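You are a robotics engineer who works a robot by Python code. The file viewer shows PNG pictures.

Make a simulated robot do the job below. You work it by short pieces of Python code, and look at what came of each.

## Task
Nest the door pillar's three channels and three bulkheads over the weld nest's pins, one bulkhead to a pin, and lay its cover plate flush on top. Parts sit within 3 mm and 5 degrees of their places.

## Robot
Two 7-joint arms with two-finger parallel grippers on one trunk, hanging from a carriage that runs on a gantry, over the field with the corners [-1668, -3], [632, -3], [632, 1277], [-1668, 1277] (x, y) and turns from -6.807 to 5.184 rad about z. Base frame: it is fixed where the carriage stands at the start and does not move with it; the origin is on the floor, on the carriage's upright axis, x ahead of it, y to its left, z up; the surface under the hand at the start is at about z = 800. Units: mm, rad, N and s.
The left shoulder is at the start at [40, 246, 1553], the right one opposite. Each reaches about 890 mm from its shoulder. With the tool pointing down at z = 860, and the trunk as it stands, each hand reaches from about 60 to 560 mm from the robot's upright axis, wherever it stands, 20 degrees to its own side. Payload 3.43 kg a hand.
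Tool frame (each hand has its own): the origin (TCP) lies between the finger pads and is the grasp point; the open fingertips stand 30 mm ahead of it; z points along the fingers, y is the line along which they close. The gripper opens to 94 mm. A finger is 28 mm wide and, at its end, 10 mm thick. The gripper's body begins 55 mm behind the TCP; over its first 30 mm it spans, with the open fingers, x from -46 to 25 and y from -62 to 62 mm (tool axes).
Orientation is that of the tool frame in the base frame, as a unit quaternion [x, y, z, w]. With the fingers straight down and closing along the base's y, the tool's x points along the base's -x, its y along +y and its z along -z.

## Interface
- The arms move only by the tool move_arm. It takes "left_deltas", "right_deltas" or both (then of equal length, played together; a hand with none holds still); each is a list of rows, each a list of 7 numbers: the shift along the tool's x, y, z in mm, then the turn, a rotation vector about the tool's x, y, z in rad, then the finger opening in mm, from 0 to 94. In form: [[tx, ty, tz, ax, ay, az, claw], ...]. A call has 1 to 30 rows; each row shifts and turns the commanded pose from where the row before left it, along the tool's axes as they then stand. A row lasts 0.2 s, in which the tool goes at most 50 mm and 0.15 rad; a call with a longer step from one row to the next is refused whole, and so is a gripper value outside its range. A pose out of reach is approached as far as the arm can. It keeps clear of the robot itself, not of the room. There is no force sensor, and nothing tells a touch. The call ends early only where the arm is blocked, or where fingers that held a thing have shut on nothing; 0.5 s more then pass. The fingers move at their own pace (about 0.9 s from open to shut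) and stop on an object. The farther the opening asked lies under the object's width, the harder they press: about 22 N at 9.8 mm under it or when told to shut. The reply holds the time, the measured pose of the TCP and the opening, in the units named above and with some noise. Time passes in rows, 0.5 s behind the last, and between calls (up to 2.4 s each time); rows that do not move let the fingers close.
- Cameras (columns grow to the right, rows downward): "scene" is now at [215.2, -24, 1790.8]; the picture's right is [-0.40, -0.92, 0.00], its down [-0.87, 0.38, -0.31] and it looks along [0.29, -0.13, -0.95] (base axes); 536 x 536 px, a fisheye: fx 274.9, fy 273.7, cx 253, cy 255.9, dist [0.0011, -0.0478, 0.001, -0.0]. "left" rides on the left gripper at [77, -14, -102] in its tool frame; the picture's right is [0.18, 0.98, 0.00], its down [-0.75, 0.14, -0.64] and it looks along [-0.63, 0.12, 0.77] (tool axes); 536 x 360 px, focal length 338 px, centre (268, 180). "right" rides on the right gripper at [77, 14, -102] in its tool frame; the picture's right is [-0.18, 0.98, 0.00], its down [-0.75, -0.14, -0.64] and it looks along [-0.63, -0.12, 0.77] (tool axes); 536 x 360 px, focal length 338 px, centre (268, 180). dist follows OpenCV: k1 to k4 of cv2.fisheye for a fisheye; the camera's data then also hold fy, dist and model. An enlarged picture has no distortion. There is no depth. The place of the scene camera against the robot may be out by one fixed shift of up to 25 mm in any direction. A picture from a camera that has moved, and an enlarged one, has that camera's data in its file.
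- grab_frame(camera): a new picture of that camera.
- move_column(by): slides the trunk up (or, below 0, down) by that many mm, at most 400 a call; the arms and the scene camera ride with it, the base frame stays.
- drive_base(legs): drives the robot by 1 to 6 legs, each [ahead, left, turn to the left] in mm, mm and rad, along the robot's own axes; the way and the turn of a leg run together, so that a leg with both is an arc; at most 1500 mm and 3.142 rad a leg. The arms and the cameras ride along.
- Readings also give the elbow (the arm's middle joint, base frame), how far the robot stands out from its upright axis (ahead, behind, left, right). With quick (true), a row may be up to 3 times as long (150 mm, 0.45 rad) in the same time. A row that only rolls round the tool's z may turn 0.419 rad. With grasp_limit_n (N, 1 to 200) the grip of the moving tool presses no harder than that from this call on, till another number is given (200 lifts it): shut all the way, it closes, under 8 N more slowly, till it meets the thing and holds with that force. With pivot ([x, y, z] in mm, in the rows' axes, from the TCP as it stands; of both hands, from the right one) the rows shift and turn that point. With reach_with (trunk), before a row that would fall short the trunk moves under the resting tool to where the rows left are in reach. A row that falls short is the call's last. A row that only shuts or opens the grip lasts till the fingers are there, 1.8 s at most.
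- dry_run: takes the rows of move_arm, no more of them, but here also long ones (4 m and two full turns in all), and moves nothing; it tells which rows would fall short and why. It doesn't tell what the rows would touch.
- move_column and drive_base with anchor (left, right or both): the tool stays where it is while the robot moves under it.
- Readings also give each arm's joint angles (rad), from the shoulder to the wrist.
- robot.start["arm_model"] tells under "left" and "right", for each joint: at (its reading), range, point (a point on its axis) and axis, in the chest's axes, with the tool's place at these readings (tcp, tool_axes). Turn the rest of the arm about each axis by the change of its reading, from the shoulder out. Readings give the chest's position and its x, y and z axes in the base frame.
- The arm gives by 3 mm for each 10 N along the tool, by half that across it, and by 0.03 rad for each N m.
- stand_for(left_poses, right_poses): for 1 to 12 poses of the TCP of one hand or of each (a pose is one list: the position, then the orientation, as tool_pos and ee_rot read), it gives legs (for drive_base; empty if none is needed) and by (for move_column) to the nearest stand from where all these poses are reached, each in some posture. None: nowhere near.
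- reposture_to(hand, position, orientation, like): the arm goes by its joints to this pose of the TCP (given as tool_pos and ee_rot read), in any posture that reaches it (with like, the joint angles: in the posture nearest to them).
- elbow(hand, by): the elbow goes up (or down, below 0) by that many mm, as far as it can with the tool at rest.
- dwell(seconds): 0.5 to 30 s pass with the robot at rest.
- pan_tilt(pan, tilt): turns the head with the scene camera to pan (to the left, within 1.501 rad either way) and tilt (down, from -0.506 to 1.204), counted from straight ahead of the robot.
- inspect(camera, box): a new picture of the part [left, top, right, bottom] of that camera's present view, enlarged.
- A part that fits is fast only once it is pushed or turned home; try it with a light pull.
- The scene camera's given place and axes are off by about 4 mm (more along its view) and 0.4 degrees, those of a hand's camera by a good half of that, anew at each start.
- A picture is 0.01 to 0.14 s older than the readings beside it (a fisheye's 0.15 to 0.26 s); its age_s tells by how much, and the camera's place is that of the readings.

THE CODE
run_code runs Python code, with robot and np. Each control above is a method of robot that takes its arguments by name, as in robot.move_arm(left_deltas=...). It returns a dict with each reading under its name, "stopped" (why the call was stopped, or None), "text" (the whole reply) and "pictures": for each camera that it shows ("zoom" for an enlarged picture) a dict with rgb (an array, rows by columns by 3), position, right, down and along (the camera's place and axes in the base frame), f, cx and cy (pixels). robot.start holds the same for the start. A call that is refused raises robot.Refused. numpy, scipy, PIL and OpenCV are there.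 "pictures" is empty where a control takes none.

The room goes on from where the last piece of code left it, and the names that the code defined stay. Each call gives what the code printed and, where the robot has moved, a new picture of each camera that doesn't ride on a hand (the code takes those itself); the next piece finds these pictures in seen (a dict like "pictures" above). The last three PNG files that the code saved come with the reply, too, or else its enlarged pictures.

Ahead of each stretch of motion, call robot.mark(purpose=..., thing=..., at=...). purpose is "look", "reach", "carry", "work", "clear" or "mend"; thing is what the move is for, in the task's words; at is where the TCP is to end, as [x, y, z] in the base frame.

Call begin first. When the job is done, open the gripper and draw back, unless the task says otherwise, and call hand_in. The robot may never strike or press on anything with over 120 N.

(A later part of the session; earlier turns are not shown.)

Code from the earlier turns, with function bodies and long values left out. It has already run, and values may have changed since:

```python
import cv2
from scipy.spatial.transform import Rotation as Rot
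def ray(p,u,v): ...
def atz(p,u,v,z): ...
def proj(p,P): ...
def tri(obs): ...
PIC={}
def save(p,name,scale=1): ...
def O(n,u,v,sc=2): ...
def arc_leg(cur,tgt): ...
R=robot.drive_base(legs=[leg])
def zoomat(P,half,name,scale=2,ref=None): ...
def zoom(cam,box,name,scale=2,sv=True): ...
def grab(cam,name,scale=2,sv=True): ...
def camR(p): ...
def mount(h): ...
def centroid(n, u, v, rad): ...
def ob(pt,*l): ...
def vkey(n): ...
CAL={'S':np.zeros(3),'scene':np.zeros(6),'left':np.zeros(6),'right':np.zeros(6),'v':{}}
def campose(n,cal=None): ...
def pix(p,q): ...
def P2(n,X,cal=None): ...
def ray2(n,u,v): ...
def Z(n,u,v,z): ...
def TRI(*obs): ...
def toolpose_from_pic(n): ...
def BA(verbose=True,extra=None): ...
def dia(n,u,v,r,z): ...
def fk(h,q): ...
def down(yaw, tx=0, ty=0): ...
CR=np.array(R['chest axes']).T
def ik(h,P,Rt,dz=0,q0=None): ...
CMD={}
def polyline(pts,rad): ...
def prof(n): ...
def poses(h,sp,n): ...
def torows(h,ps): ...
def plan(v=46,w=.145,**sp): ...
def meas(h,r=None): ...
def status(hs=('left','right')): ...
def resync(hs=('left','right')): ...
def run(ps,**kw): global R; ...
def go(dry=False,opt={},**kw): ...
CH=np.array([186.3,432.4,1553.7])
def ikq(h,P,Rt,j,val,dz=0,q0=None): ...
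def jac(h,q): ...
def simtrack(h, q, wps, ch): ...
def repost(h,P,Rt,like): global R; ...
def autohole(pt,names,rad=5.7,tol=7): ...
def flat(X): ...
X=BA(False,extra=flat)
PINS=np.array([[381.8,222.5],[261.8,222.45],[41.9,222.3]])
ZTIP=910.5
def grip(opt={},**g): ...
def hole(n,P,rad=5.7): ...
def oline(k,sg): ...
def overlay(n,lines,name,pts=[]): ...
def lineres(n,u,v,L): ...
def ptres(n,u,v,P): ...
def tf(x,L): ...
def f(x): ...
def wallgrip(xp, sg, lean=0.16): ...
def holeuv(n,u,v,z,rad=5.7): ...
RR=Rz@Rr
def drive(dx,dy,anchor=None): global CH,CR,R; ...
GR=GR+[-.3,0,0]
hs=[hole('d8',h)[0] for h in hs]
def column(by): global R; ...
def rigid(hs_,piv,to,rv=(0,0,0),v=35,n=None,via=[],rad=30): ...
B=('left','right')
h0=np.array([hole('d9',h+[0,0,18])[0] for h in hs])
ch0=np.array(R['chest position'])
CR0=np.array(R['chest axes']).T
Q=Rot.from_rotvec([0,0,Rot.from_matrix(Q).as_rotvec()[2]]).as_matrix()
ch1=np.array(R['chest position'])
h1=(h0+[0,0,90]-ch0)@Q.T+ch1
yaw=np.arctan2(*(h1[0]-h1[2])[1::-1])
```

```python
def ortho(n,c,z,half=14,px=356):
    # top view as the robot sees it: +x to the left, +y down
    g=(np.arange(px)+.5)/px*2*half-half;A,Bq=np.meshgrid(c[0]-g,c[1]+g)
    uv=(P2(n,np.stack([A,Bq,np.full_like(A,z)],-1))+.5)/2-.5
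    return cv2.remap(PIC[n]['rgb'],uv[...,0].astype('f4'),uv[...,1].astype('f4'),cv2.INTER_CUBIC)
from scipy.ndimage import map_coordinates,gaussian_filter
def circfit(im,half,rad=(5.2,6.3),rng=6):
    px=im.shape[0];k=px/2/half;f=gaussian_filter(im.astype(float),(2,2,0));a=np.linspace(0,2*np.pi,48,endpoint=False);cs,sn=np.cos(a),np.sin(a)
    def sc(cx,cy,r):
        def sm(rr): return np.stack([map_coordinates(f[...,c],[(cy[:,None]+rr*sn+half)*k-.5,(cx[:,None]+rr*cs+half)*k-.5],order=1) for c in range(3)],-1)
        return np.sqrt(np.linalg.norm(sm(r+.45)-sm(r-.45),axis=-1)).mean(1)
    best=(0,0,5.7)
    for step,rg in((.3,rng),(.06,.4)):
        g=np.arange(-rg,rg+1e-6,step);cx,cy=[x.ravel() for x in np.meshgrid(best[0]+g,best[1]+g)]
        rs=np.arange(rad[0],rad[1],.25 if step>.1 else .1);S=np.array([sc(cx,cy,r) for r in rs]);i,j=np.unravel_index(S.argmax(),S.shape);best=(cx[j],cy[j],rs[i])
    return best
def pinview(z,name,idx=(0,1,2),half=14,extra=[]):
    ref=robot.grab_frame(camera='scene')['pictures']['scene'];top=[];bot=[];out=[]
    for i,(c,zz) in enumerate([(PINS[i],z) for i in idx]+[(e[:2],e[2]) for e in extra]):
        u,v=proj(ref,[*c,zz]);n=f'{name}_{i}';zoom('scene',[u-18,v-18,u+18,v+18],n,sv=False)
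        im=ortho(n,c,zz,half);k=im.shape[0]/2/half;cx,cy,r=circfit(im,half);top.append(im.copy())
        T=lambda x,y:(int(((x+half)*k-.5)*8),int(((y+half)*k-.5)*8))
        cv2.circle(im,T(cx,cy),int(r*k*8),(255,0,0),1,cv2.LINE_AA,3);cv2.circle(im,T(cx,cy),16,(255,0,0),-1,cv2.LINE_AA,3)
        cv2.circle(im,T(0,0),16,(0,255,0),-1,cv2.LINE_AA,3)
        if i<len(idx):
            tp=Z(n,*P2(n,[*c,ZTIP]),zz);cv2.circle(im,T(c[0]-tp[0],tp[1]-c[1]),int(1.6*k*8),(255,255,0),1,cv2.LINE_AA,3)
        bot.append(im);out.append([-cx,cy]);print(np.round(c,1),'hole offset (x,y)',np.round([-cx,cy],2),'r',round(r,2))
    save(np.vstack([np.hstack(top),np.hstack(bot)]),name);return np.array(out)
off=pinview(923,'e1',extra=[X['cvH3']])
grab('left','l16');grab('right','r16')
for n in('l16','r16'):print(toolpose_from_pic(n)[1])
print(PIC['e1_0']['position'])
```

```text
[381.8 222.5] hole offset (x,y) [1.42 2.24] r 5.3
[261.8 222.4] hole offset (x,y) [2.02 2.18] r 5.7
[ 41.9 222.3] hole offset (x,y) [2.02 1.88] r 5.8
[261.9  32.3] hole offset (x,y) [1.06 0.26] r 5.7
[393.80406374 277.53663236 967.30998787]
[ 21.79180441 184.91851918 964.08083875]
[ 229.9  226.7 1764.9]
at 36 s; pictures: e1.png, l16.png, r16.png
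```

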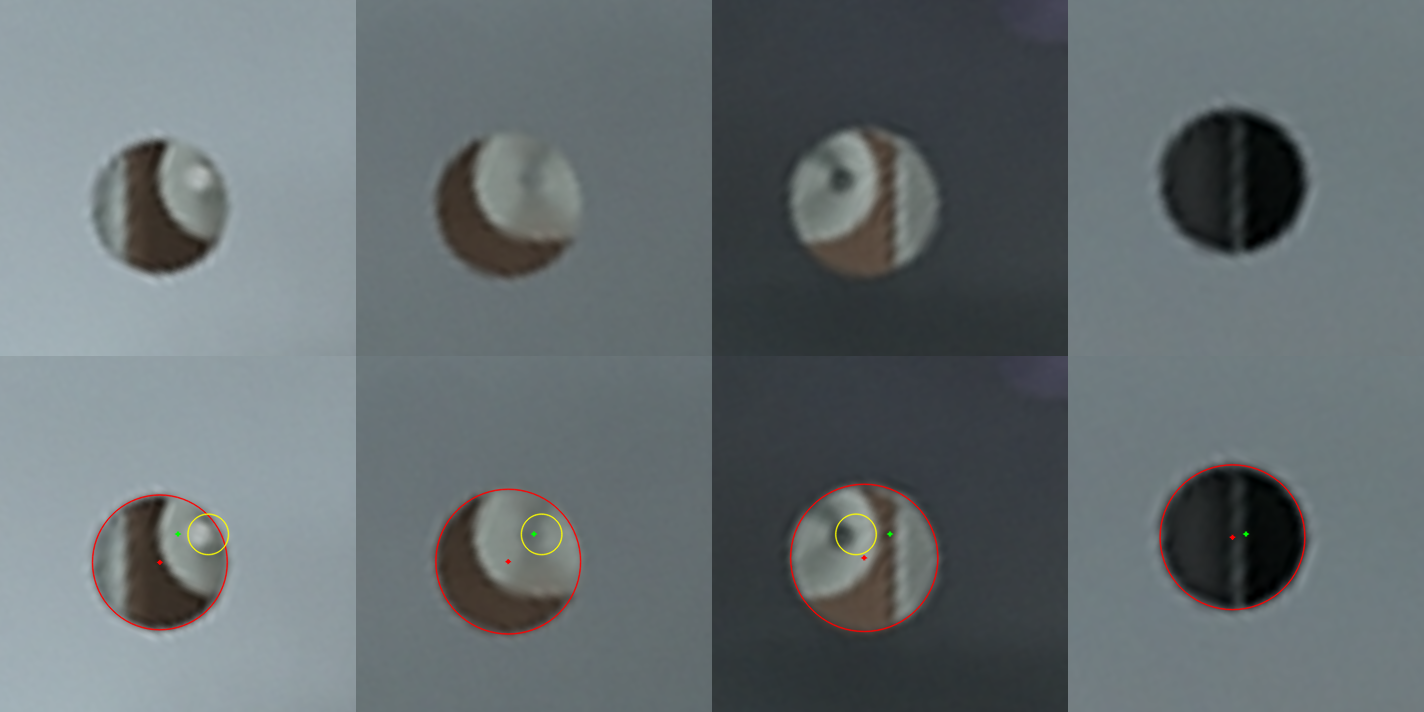

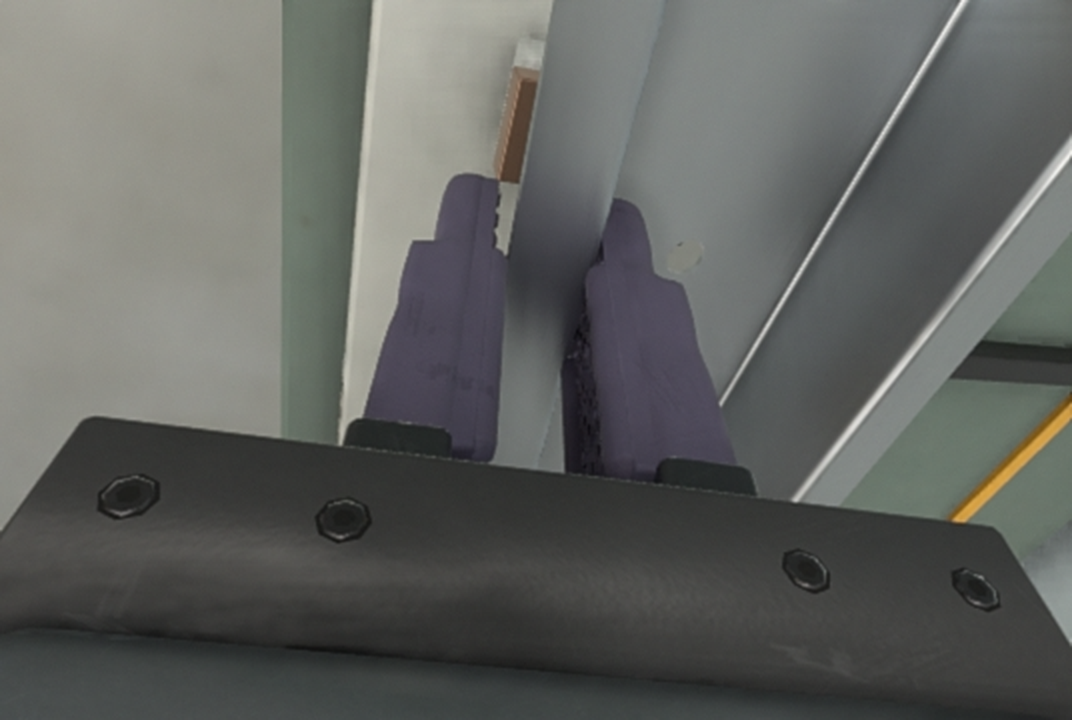

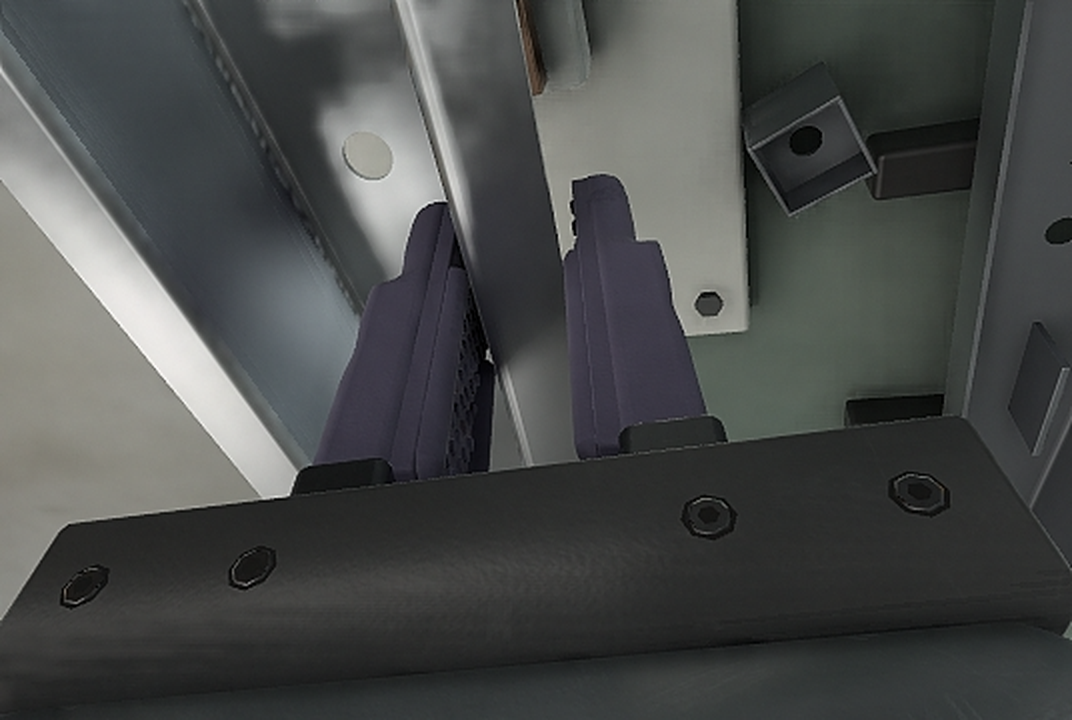

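```python
CAL['S']=CAL['S']+[-0.9,-0.1,0]
P=np.array([*PINS[1],0.])
rigid(B,P+[1.0,2.0,922.5],P+[0,0,890],[-.015,0,0],via=[P+[0,0,916]],rad=3,v=7)
off=pinview(890.5,'e2')
grab('left','l17');grab('right','r17')
```

```text
7 rows every row is in reach
t 38.1 stopped None chest [249.4, 442.2, 1527.7]
left [391.5 274.6 934.7] err [ 2.2 -0.4  1.5] rot err [-0.0003  0.0024  0.0021] gap 18.5 q [-0.541, 0.417, -0.794, 1.976, 0.667, -1.093, -1.302] elb [611.0, 551.4, 1242.6]
right [ 18.4 185.4 932.6] err [1.1 1.6 3.2] rot err [ 0.0015 -0.0005 -0.004 ] gap 21.6 q [-0.365, -0.031, 0.164, 1.796, -0.881, -1.55, 2.354] elb [7.0, 491.4, 1198.4]
["left joints allow a turn about the tool's z of: [4.712, -1.571]", "right joints allow a turn about the tool's z of: [2.443, -5.76]"]
[381.8 222.5] hole offset (x,y) [-1.58  0.2 ] r 5.3
[261.8 222.4] hole offset (x,y) [-0.5   0.32] r 5.8
[ 41.9 222.3] hole offset (x,y) [0.1  1.04] r 5.2
at 38 s; pictures: scene, e2.png, l17.png, r17.png
```

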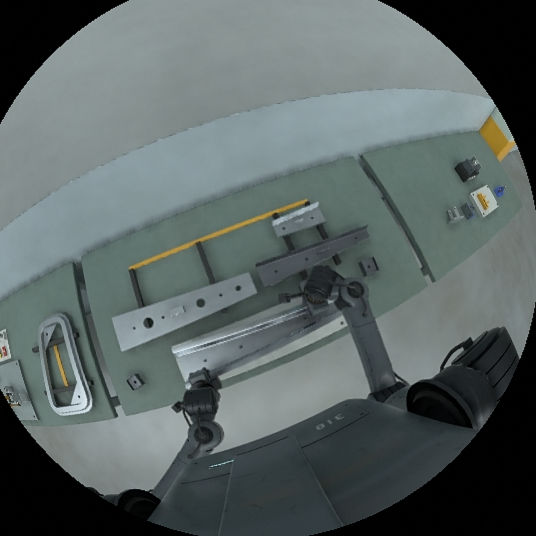

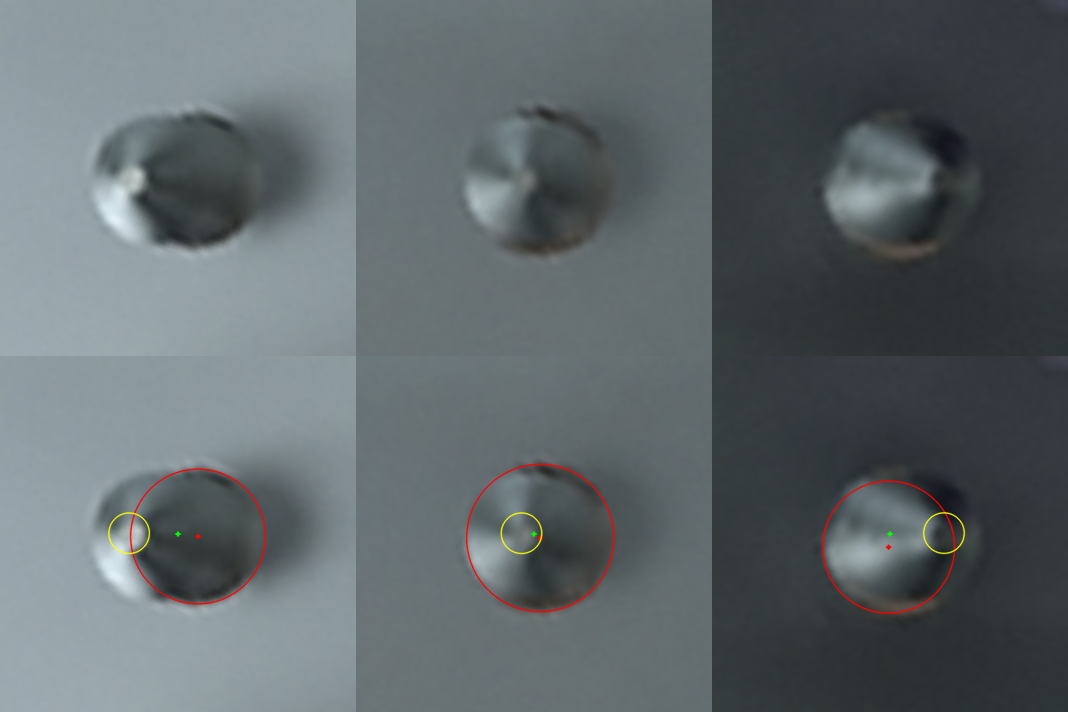

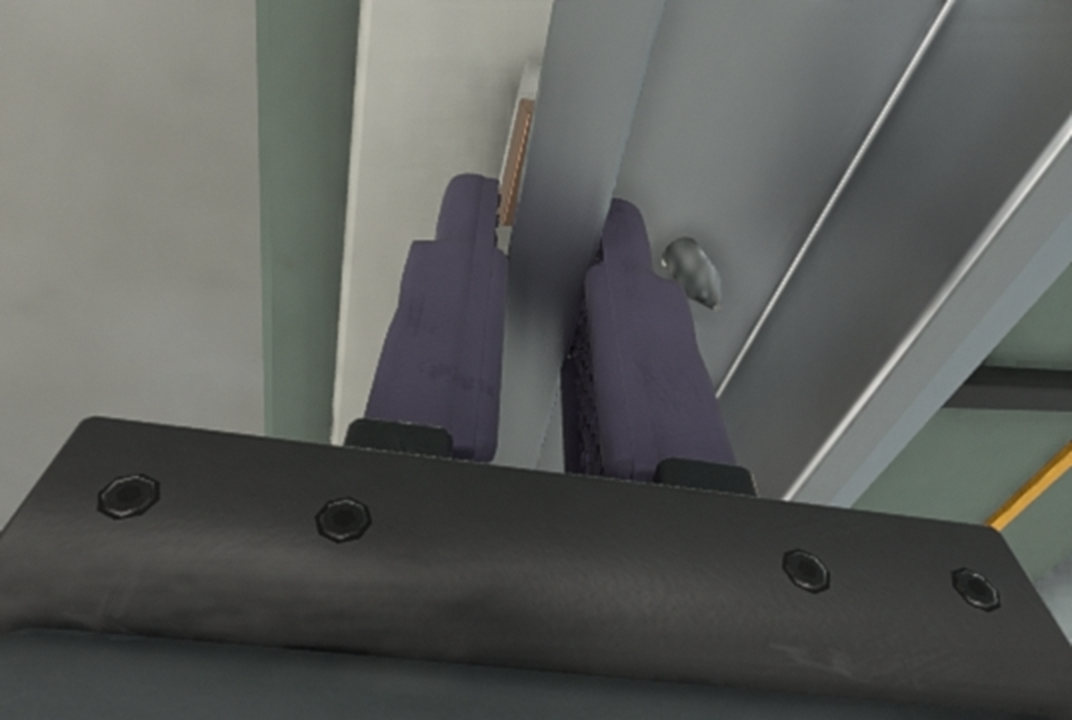

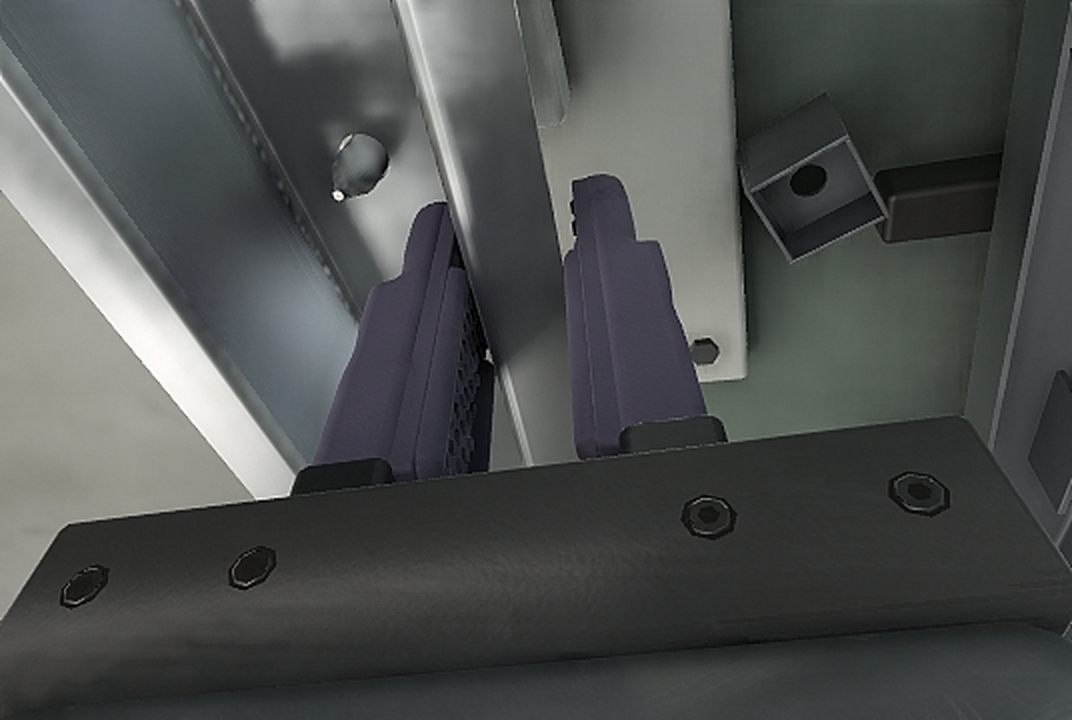

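```python
CAL['S']=CAL['S']+[0.3,0,0]
rigid(B,P+[0,0,890],P+[0,0,847.7],[.015,0,0],v=11)
grab('left','l18',sv=False);grab('right','r18',sv=False)
robot.mark(purpose='clear',thing='outer channel',at=(CMD['left']['p']+[0,12,60]).tolist())
grip(left=32,right=32)
grab('left','l19');grab('right','r19');zoomat([212,222,870],95,'e3')
```

```text
5 rows every row is in reach
t 39.5 stopped None chest [249.7, 443.4, 1527.4]
left [390.9 277.6 897.4] err [1.6 3.3 5.7] rot err [0.0029 0.0027 0.0002] gap 18.5 q [-0.545, 0.361, -0.723, 1.852, 0.511, -1.028, -1.225] elb [594.8, 556.6, 1239.5]
right [ 18.7 186.  894.7] err [1.4 2.8 8.2] rot err [-0.0013  0.0009  0.0001] gap 19.9 q [-0.335, 0.091, 0.042, 1.663, -0.787, -1.428, 2.393] elb [-26.5, 479.3, 1199.8]
["left joints allow a turn about the tool's z of: [4.538, -1.222]", "right joints allow a turn about the tool's z of: [2.443, -6.283]"]
t 40.5 stopped None chest [251.1, 442.2, 1527.3]
left [391.3 276.1 892.2] err [2.  1.8 0.5] rot err [0.0029 0.0027 0.0002] gap 31.8 q [-0.541, 0.354, -0.712, 1.836, 0.494, -1.019, -1.216] elb [592.3, 555.5, 1236.0]
right [ 18.4 184.  889.3] err [1.1 0.8 2.8] rot err [0.0027 0.0048 0.0004] gap 32.1 q [-0.326, 0.101, 0.028, 1.641, -0.773, -1.417, 2.395] elb [-32.3, 474.5, 1197.7]
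["left joints allow a turn about the tool's z of: [4.538, -1.222]", "right joints allow a turn about the tool's z of: [2.443, -6.283]"]
at 41 s; pictures: scene, l19.png, r19.png, e3.png
```

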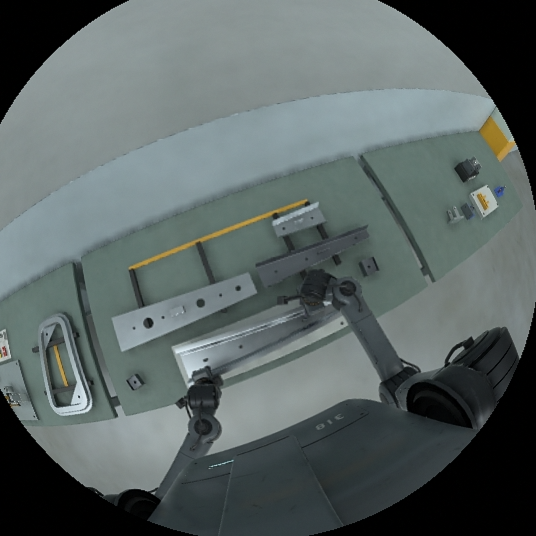

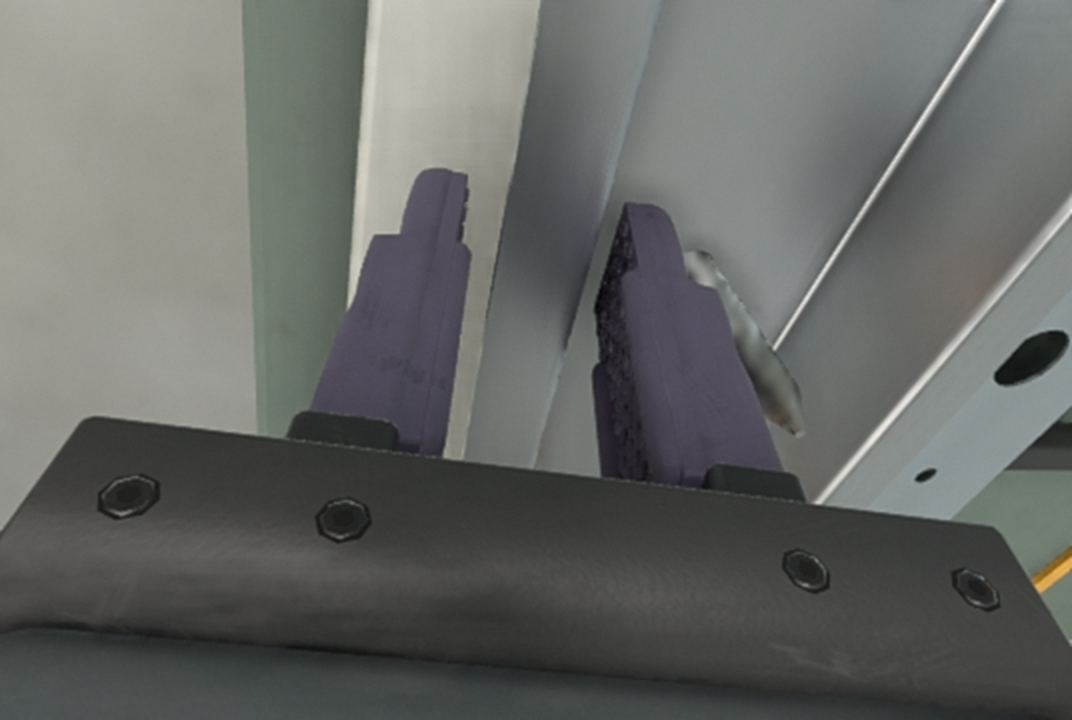

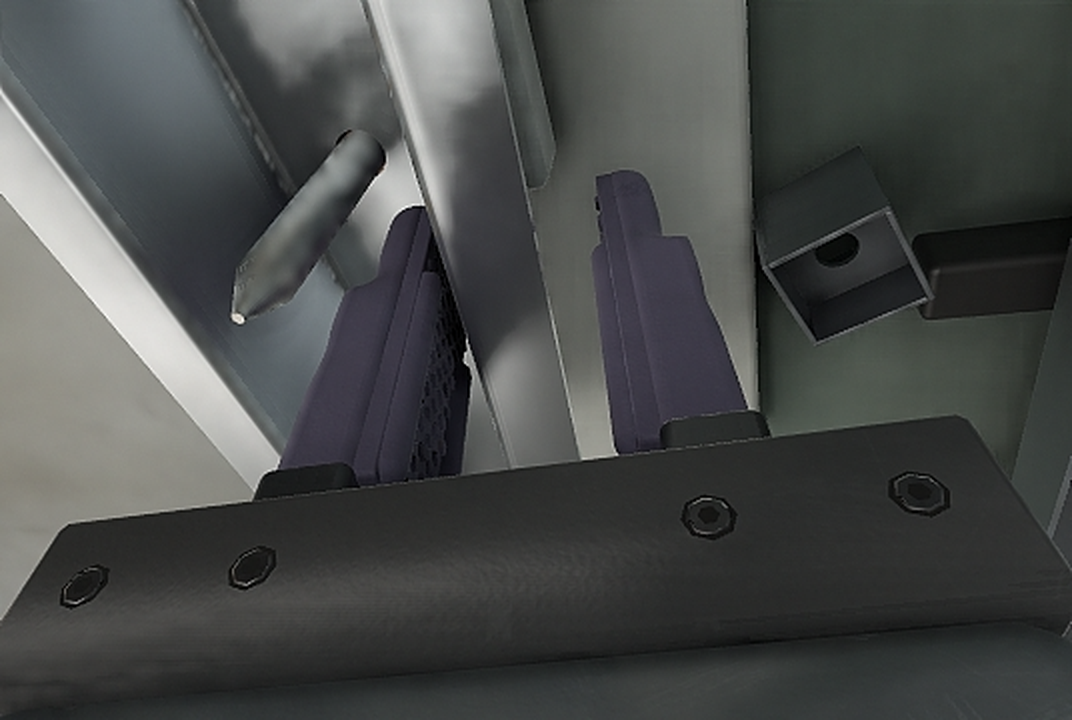

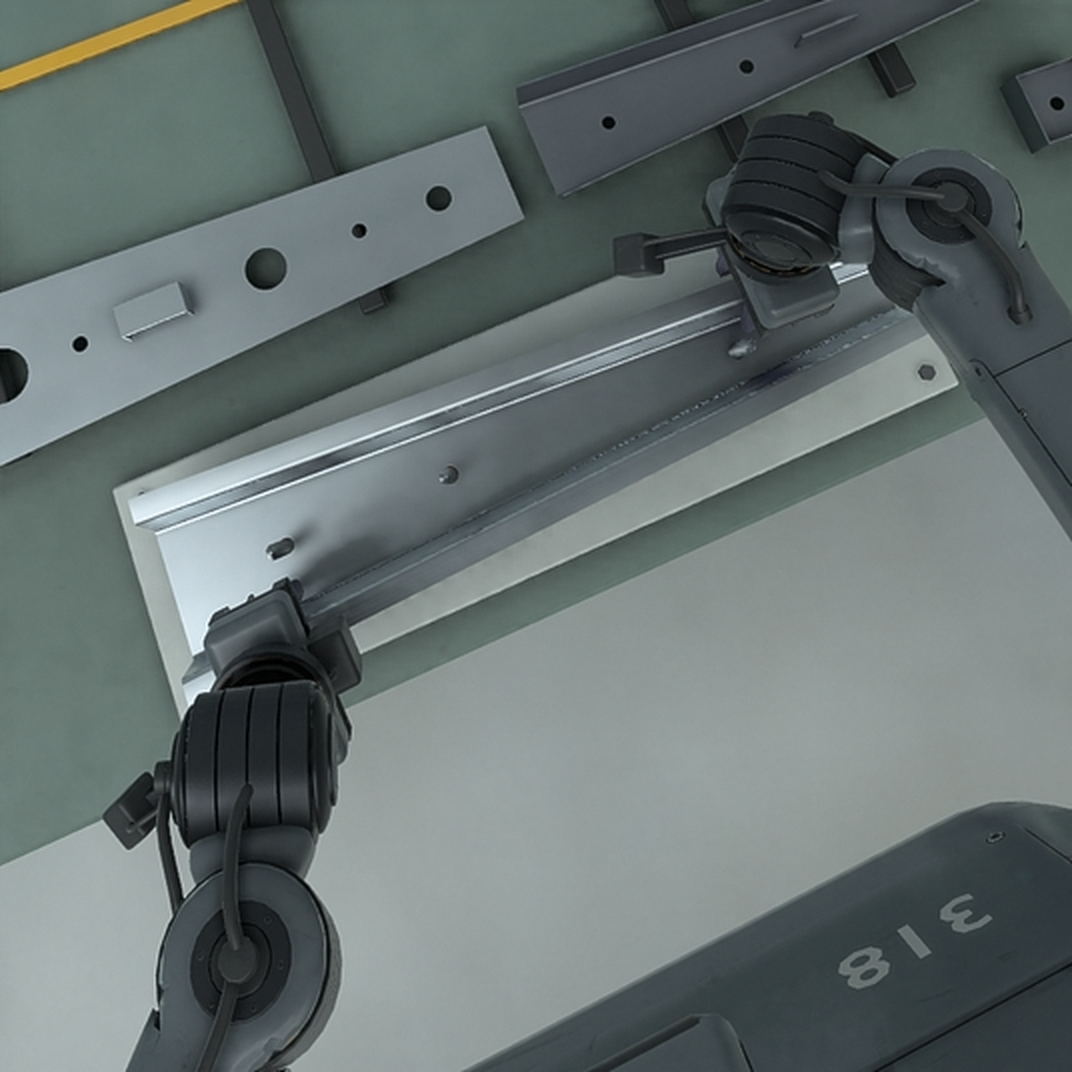

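```python
save(np.vstack([np.hstack([PIC[n]['rgb'] for n in('l15','l18')]),np.hstack([PIC[n]['rgb'] for n in('r15','r18')])]),'cmp',1.3)
for n in('l17','l18','l19','r17','r18','r19'):print(n,toolpose_from_pic(n)[1].round(1))
def onY(n,u,v,y):
    o,d=ray2(n,u,v);return o+d*(y-o[1])/d[1]
print(Z('r16',1037,322,822),Z('r16',1008,405,822),hole('r16',X['mH2']))
print(TRI(('r16',1068,368),('b6',715,470)),TRI(('r16',1036,455),('b6',894,398)))
zoomat([-120,28,835],70,'e4');zoomat([-136,28,835],18,'e5')
grab('left','tmp',sv=False);print(toolpose_from_pic('tmp')[1]);grab('right','tmp',sv=False);print(toolpose_from_pic('tmp')[1])
```

```text
l17 [391.9 276.  934.1]
l18 [391.  279.2 896.8]
l19 [391.7 275.2 892.9]
r17 [ 19.6 183.5 931.8]
r18 [ 19.4 185.  895.4]
r19 [ 18.2 184.1 888.5]
[-108.7777918    25.43261213  822.        ] [-155.91881691   27.23682837  822.        ] (array([-66.52,  26.75, 821.88]), array([1059.45,  231.38,    0.68]))
[-110.51045198   25.94345454  848.74133494] [-158.81008039   26.54095251  849.26449194]
[391.66320135 275.20117332 892.93042362]
[ 18.22438715 184.08721716 888.51968074]
at 41 s; pictures: cmp.png, e4.png, e5.png
```

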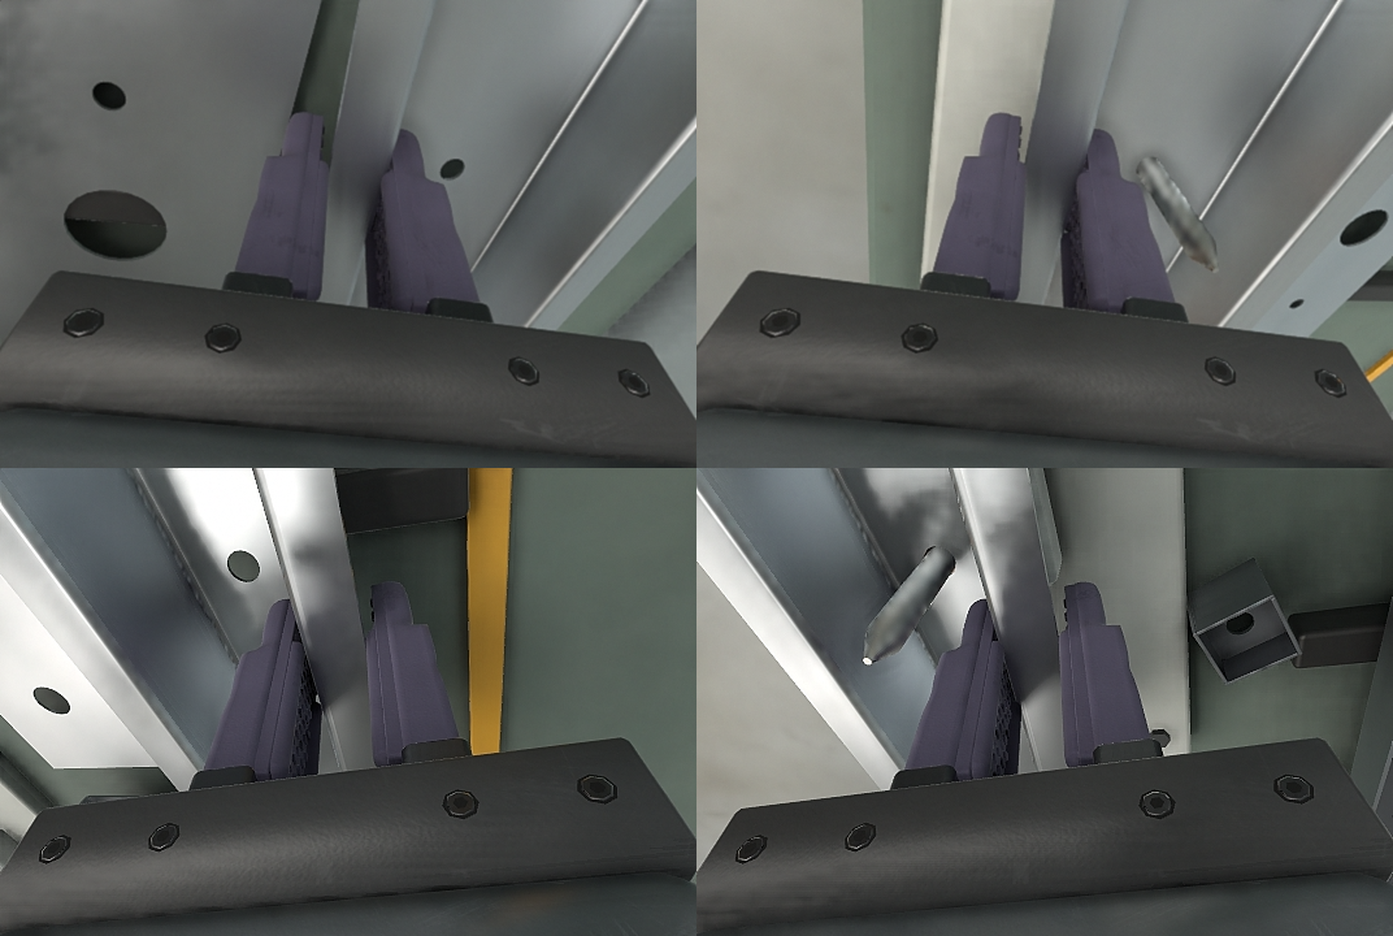

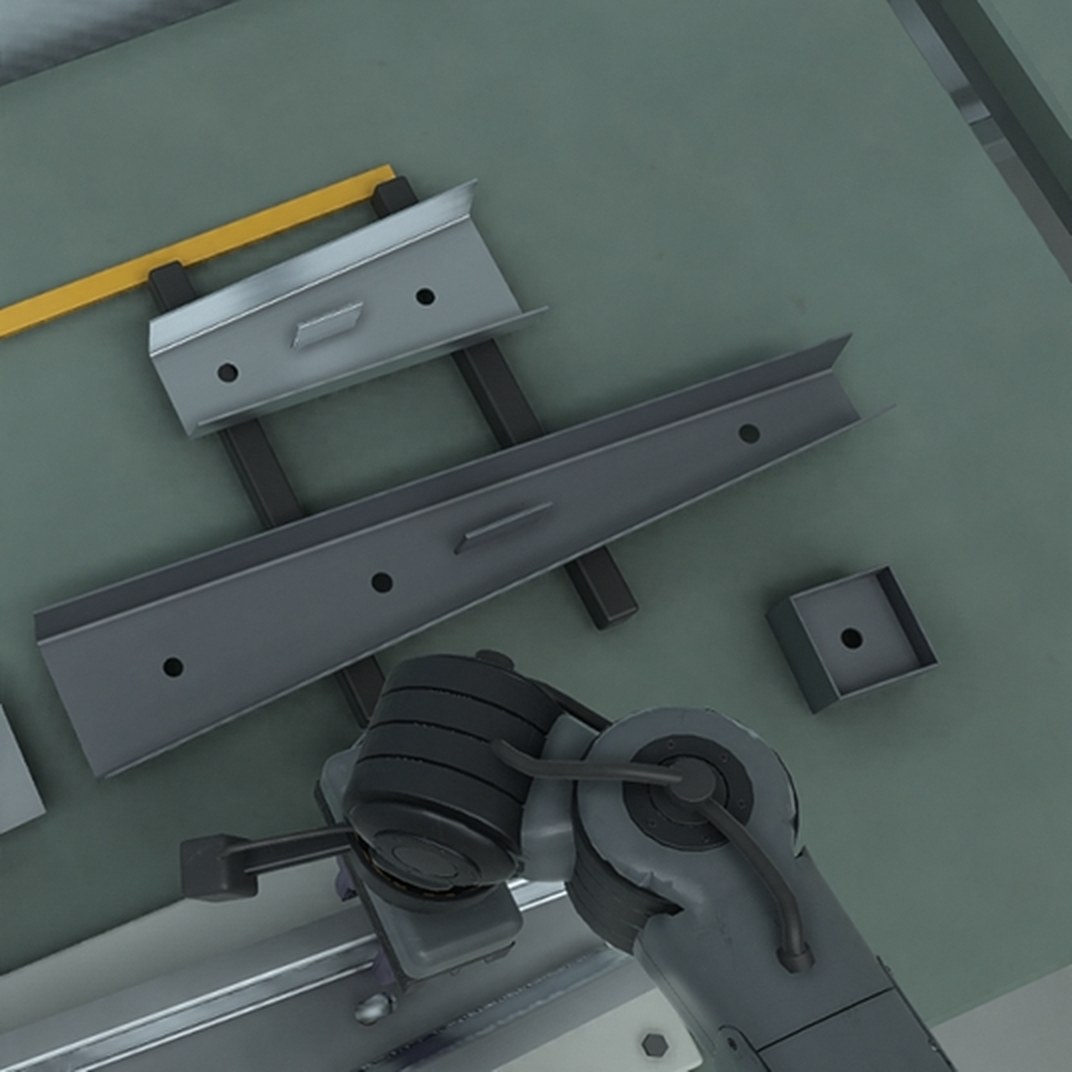

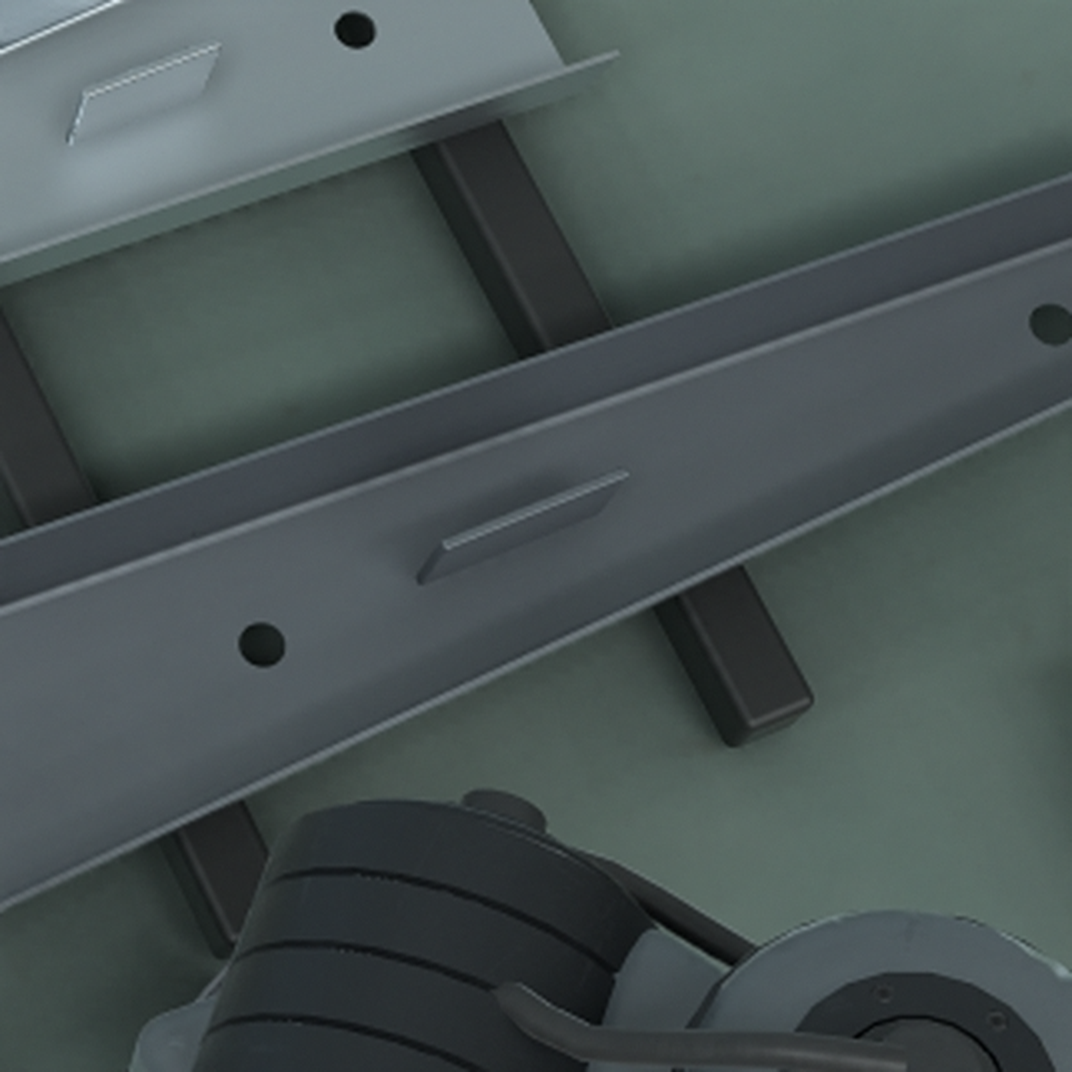

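```python
def adj(h,dp,dr=(0,0,0)):
    CMD[h]['p']=CMD[h]['p']+dp;CMD[h]['R']=Rot.from_rotvec(dr).as_matrix()@CMD[h]['R']
def perr(h):
    grab(h,'tmp',sv=False);Rt,T=toolpose_from_pic('tmp');p,Rm=meas(h)
    e=((p+T)/2-CMD[h]['p']),(Rot.from_matrix(Rt@CMD[h]['R'].T).as_rotvec()+Rot.from_matrix(Rm@CMD[h]['R'].T).as_rotvec())/2
    print('mean err',h,e[0].round(1),e[1].round(4));return e
adj('left',[2.1,1.0,1.0],[.003,.002,.001]);adj('right',[1.3,.8,2.5],[.003,.003,-.001])
mH=np.array([holeuv('e4',*uv,821.9)[0] for uv in((173,666),(382,582),(749,433))]);print(mH)
GM=np.array([-125,27.3,853.5]);RM=down(0)
B1=np.array([672.2,219.5,838.]);RB1=down(np.radians(16.8))
pl,Rl=CMD['left']['p'],CMD['left']['R'];pr,Rr=CMD['right']['p'],CMD['right']['R']
simtrack('left',R['left_joint angles'],[(pl-62*Rl[:,2],Rl,-26),([*B1[:2],957],RB1,-26)],CH)
simtrack('right',R['right_joint angles'],[(pr-66*Rr[:,2],Rr,-26),(GM+[0,0,50],RM,-26),(GM,RM,-26),(GM+[0,0,105],RM,-26),([204,222,958],RM,-26),([204,222,884],RM,-26)],CH)
robot.mark(purpose='reach',thing='middle channel',at=GM.tolist())
go(left=dict(via=[pl-66*Rl[:,2]],p=[*B1[:2],957],R=RB1,g=66,rs=(.2,1),gs=(.3,1),rad=25),
   right=dict(via=[pr-68*Rr[:,2]],p=GM+[0,0,52],R=RM,g=20,rs=(.25,1),gs=(.3,1),rad=25))
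grab('left','l20');grab('right','r20');zoomat([212,222,870],95,'f0');perr('left');perr('right')
```

```text
[[  52.27   27.89  821.9 ]
 [ -67.35   27.86  821.9 ]
 [-286.51   27.9   821.9 ]]
   left [391. 287. 954.] -26 [-0.53  0.46 -0.86  2.04  0.78 -1.14 -1.35] minq2 0.36 err 0.0 [ 624.  551. 1247.]
   left [672. 220. 957.] -26 [-0.26 -0.23  0.85  1.86 -0.74 -1.5  -1.43] minq2 -0.25 err 0.0 [ 440.  471. 1198.]
   right [ 18. 174. 954.] -26 [-0.33 -0.12  0.23  1.84 -0.89 -1.66  2.27] minq2 -0.12 err 0.0 [  37.  481. 1199.]
   right [-125.   27.  904.] -26 [ 0.05  0.22  0.26  1.27 -0.79 -1.29  2.09] minq2 -0.11 err 0.0 [ -77.  351. 1201.]
   right [-125.   27.  854.] -26 [ 0.09  0.28  0.11  1.07 -0.63 -1.11  2.03] minq2 0.22 err 0.0 [ -91.  336. 1207.]
   right [-125.   27.  958.] -26 [ 0.07  0.09  0.46  1.44 -0.98 -1.51  2.09] minq2 0.09 err 0.0 [ -39.  348. 1194.]
   right [204 222 958] -26 [-0.24  0.24 -0.68  1.86 -0.57 -1.51  2.88] minq2 -0.01 err 0.0 [ -59.  452. 1198.]
   right [204 222 884] -26 [-0.09  0.3  -0.88  1.61 -0.45 -1.29  2.93] minq2 0.25 err 0.0 [ -75.  406. 1197.]
11 rows; dry: every row is in reach
t 44.1 stopped None chest [251.1, 442.3, 1527.4]
left [672.8 216.6 956.2] err [ 0.6 -2.9 -0.8] rot err [-0.002  -0.0003 -0.0001] gap 65.4 q [-0.48, 0.85, -0.01, 1.808, -1.119, -0.747, 0.15] elb [750.7, 485.9, 1313.5]
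right [-124.5   27.1  904. ] err [ 0.5 -0.2 -1.5] rot err [0.004 0.004 0.002] gap 19.8 q [0.054, 0.223, 0.253, 1.262, -0.806, -1.29, 2.101] elb [-78.3, 351.1, 1201.5]
["left joints allow a turn about the tool's z of: [3.491, -3.316]", "right joints allow a turn about the tool's z of: [4.363, -6.283]"]
mean err left [ 0.6 -2.4 -0.5] [-0.0017 -0.0012 -0.0004]
mean err right [ 1.3 -0.2 -1.3] [0.0037 0.0016 0.0021]
at 44 s; pictures: scene, l20.png, r20.png, f0.png
```

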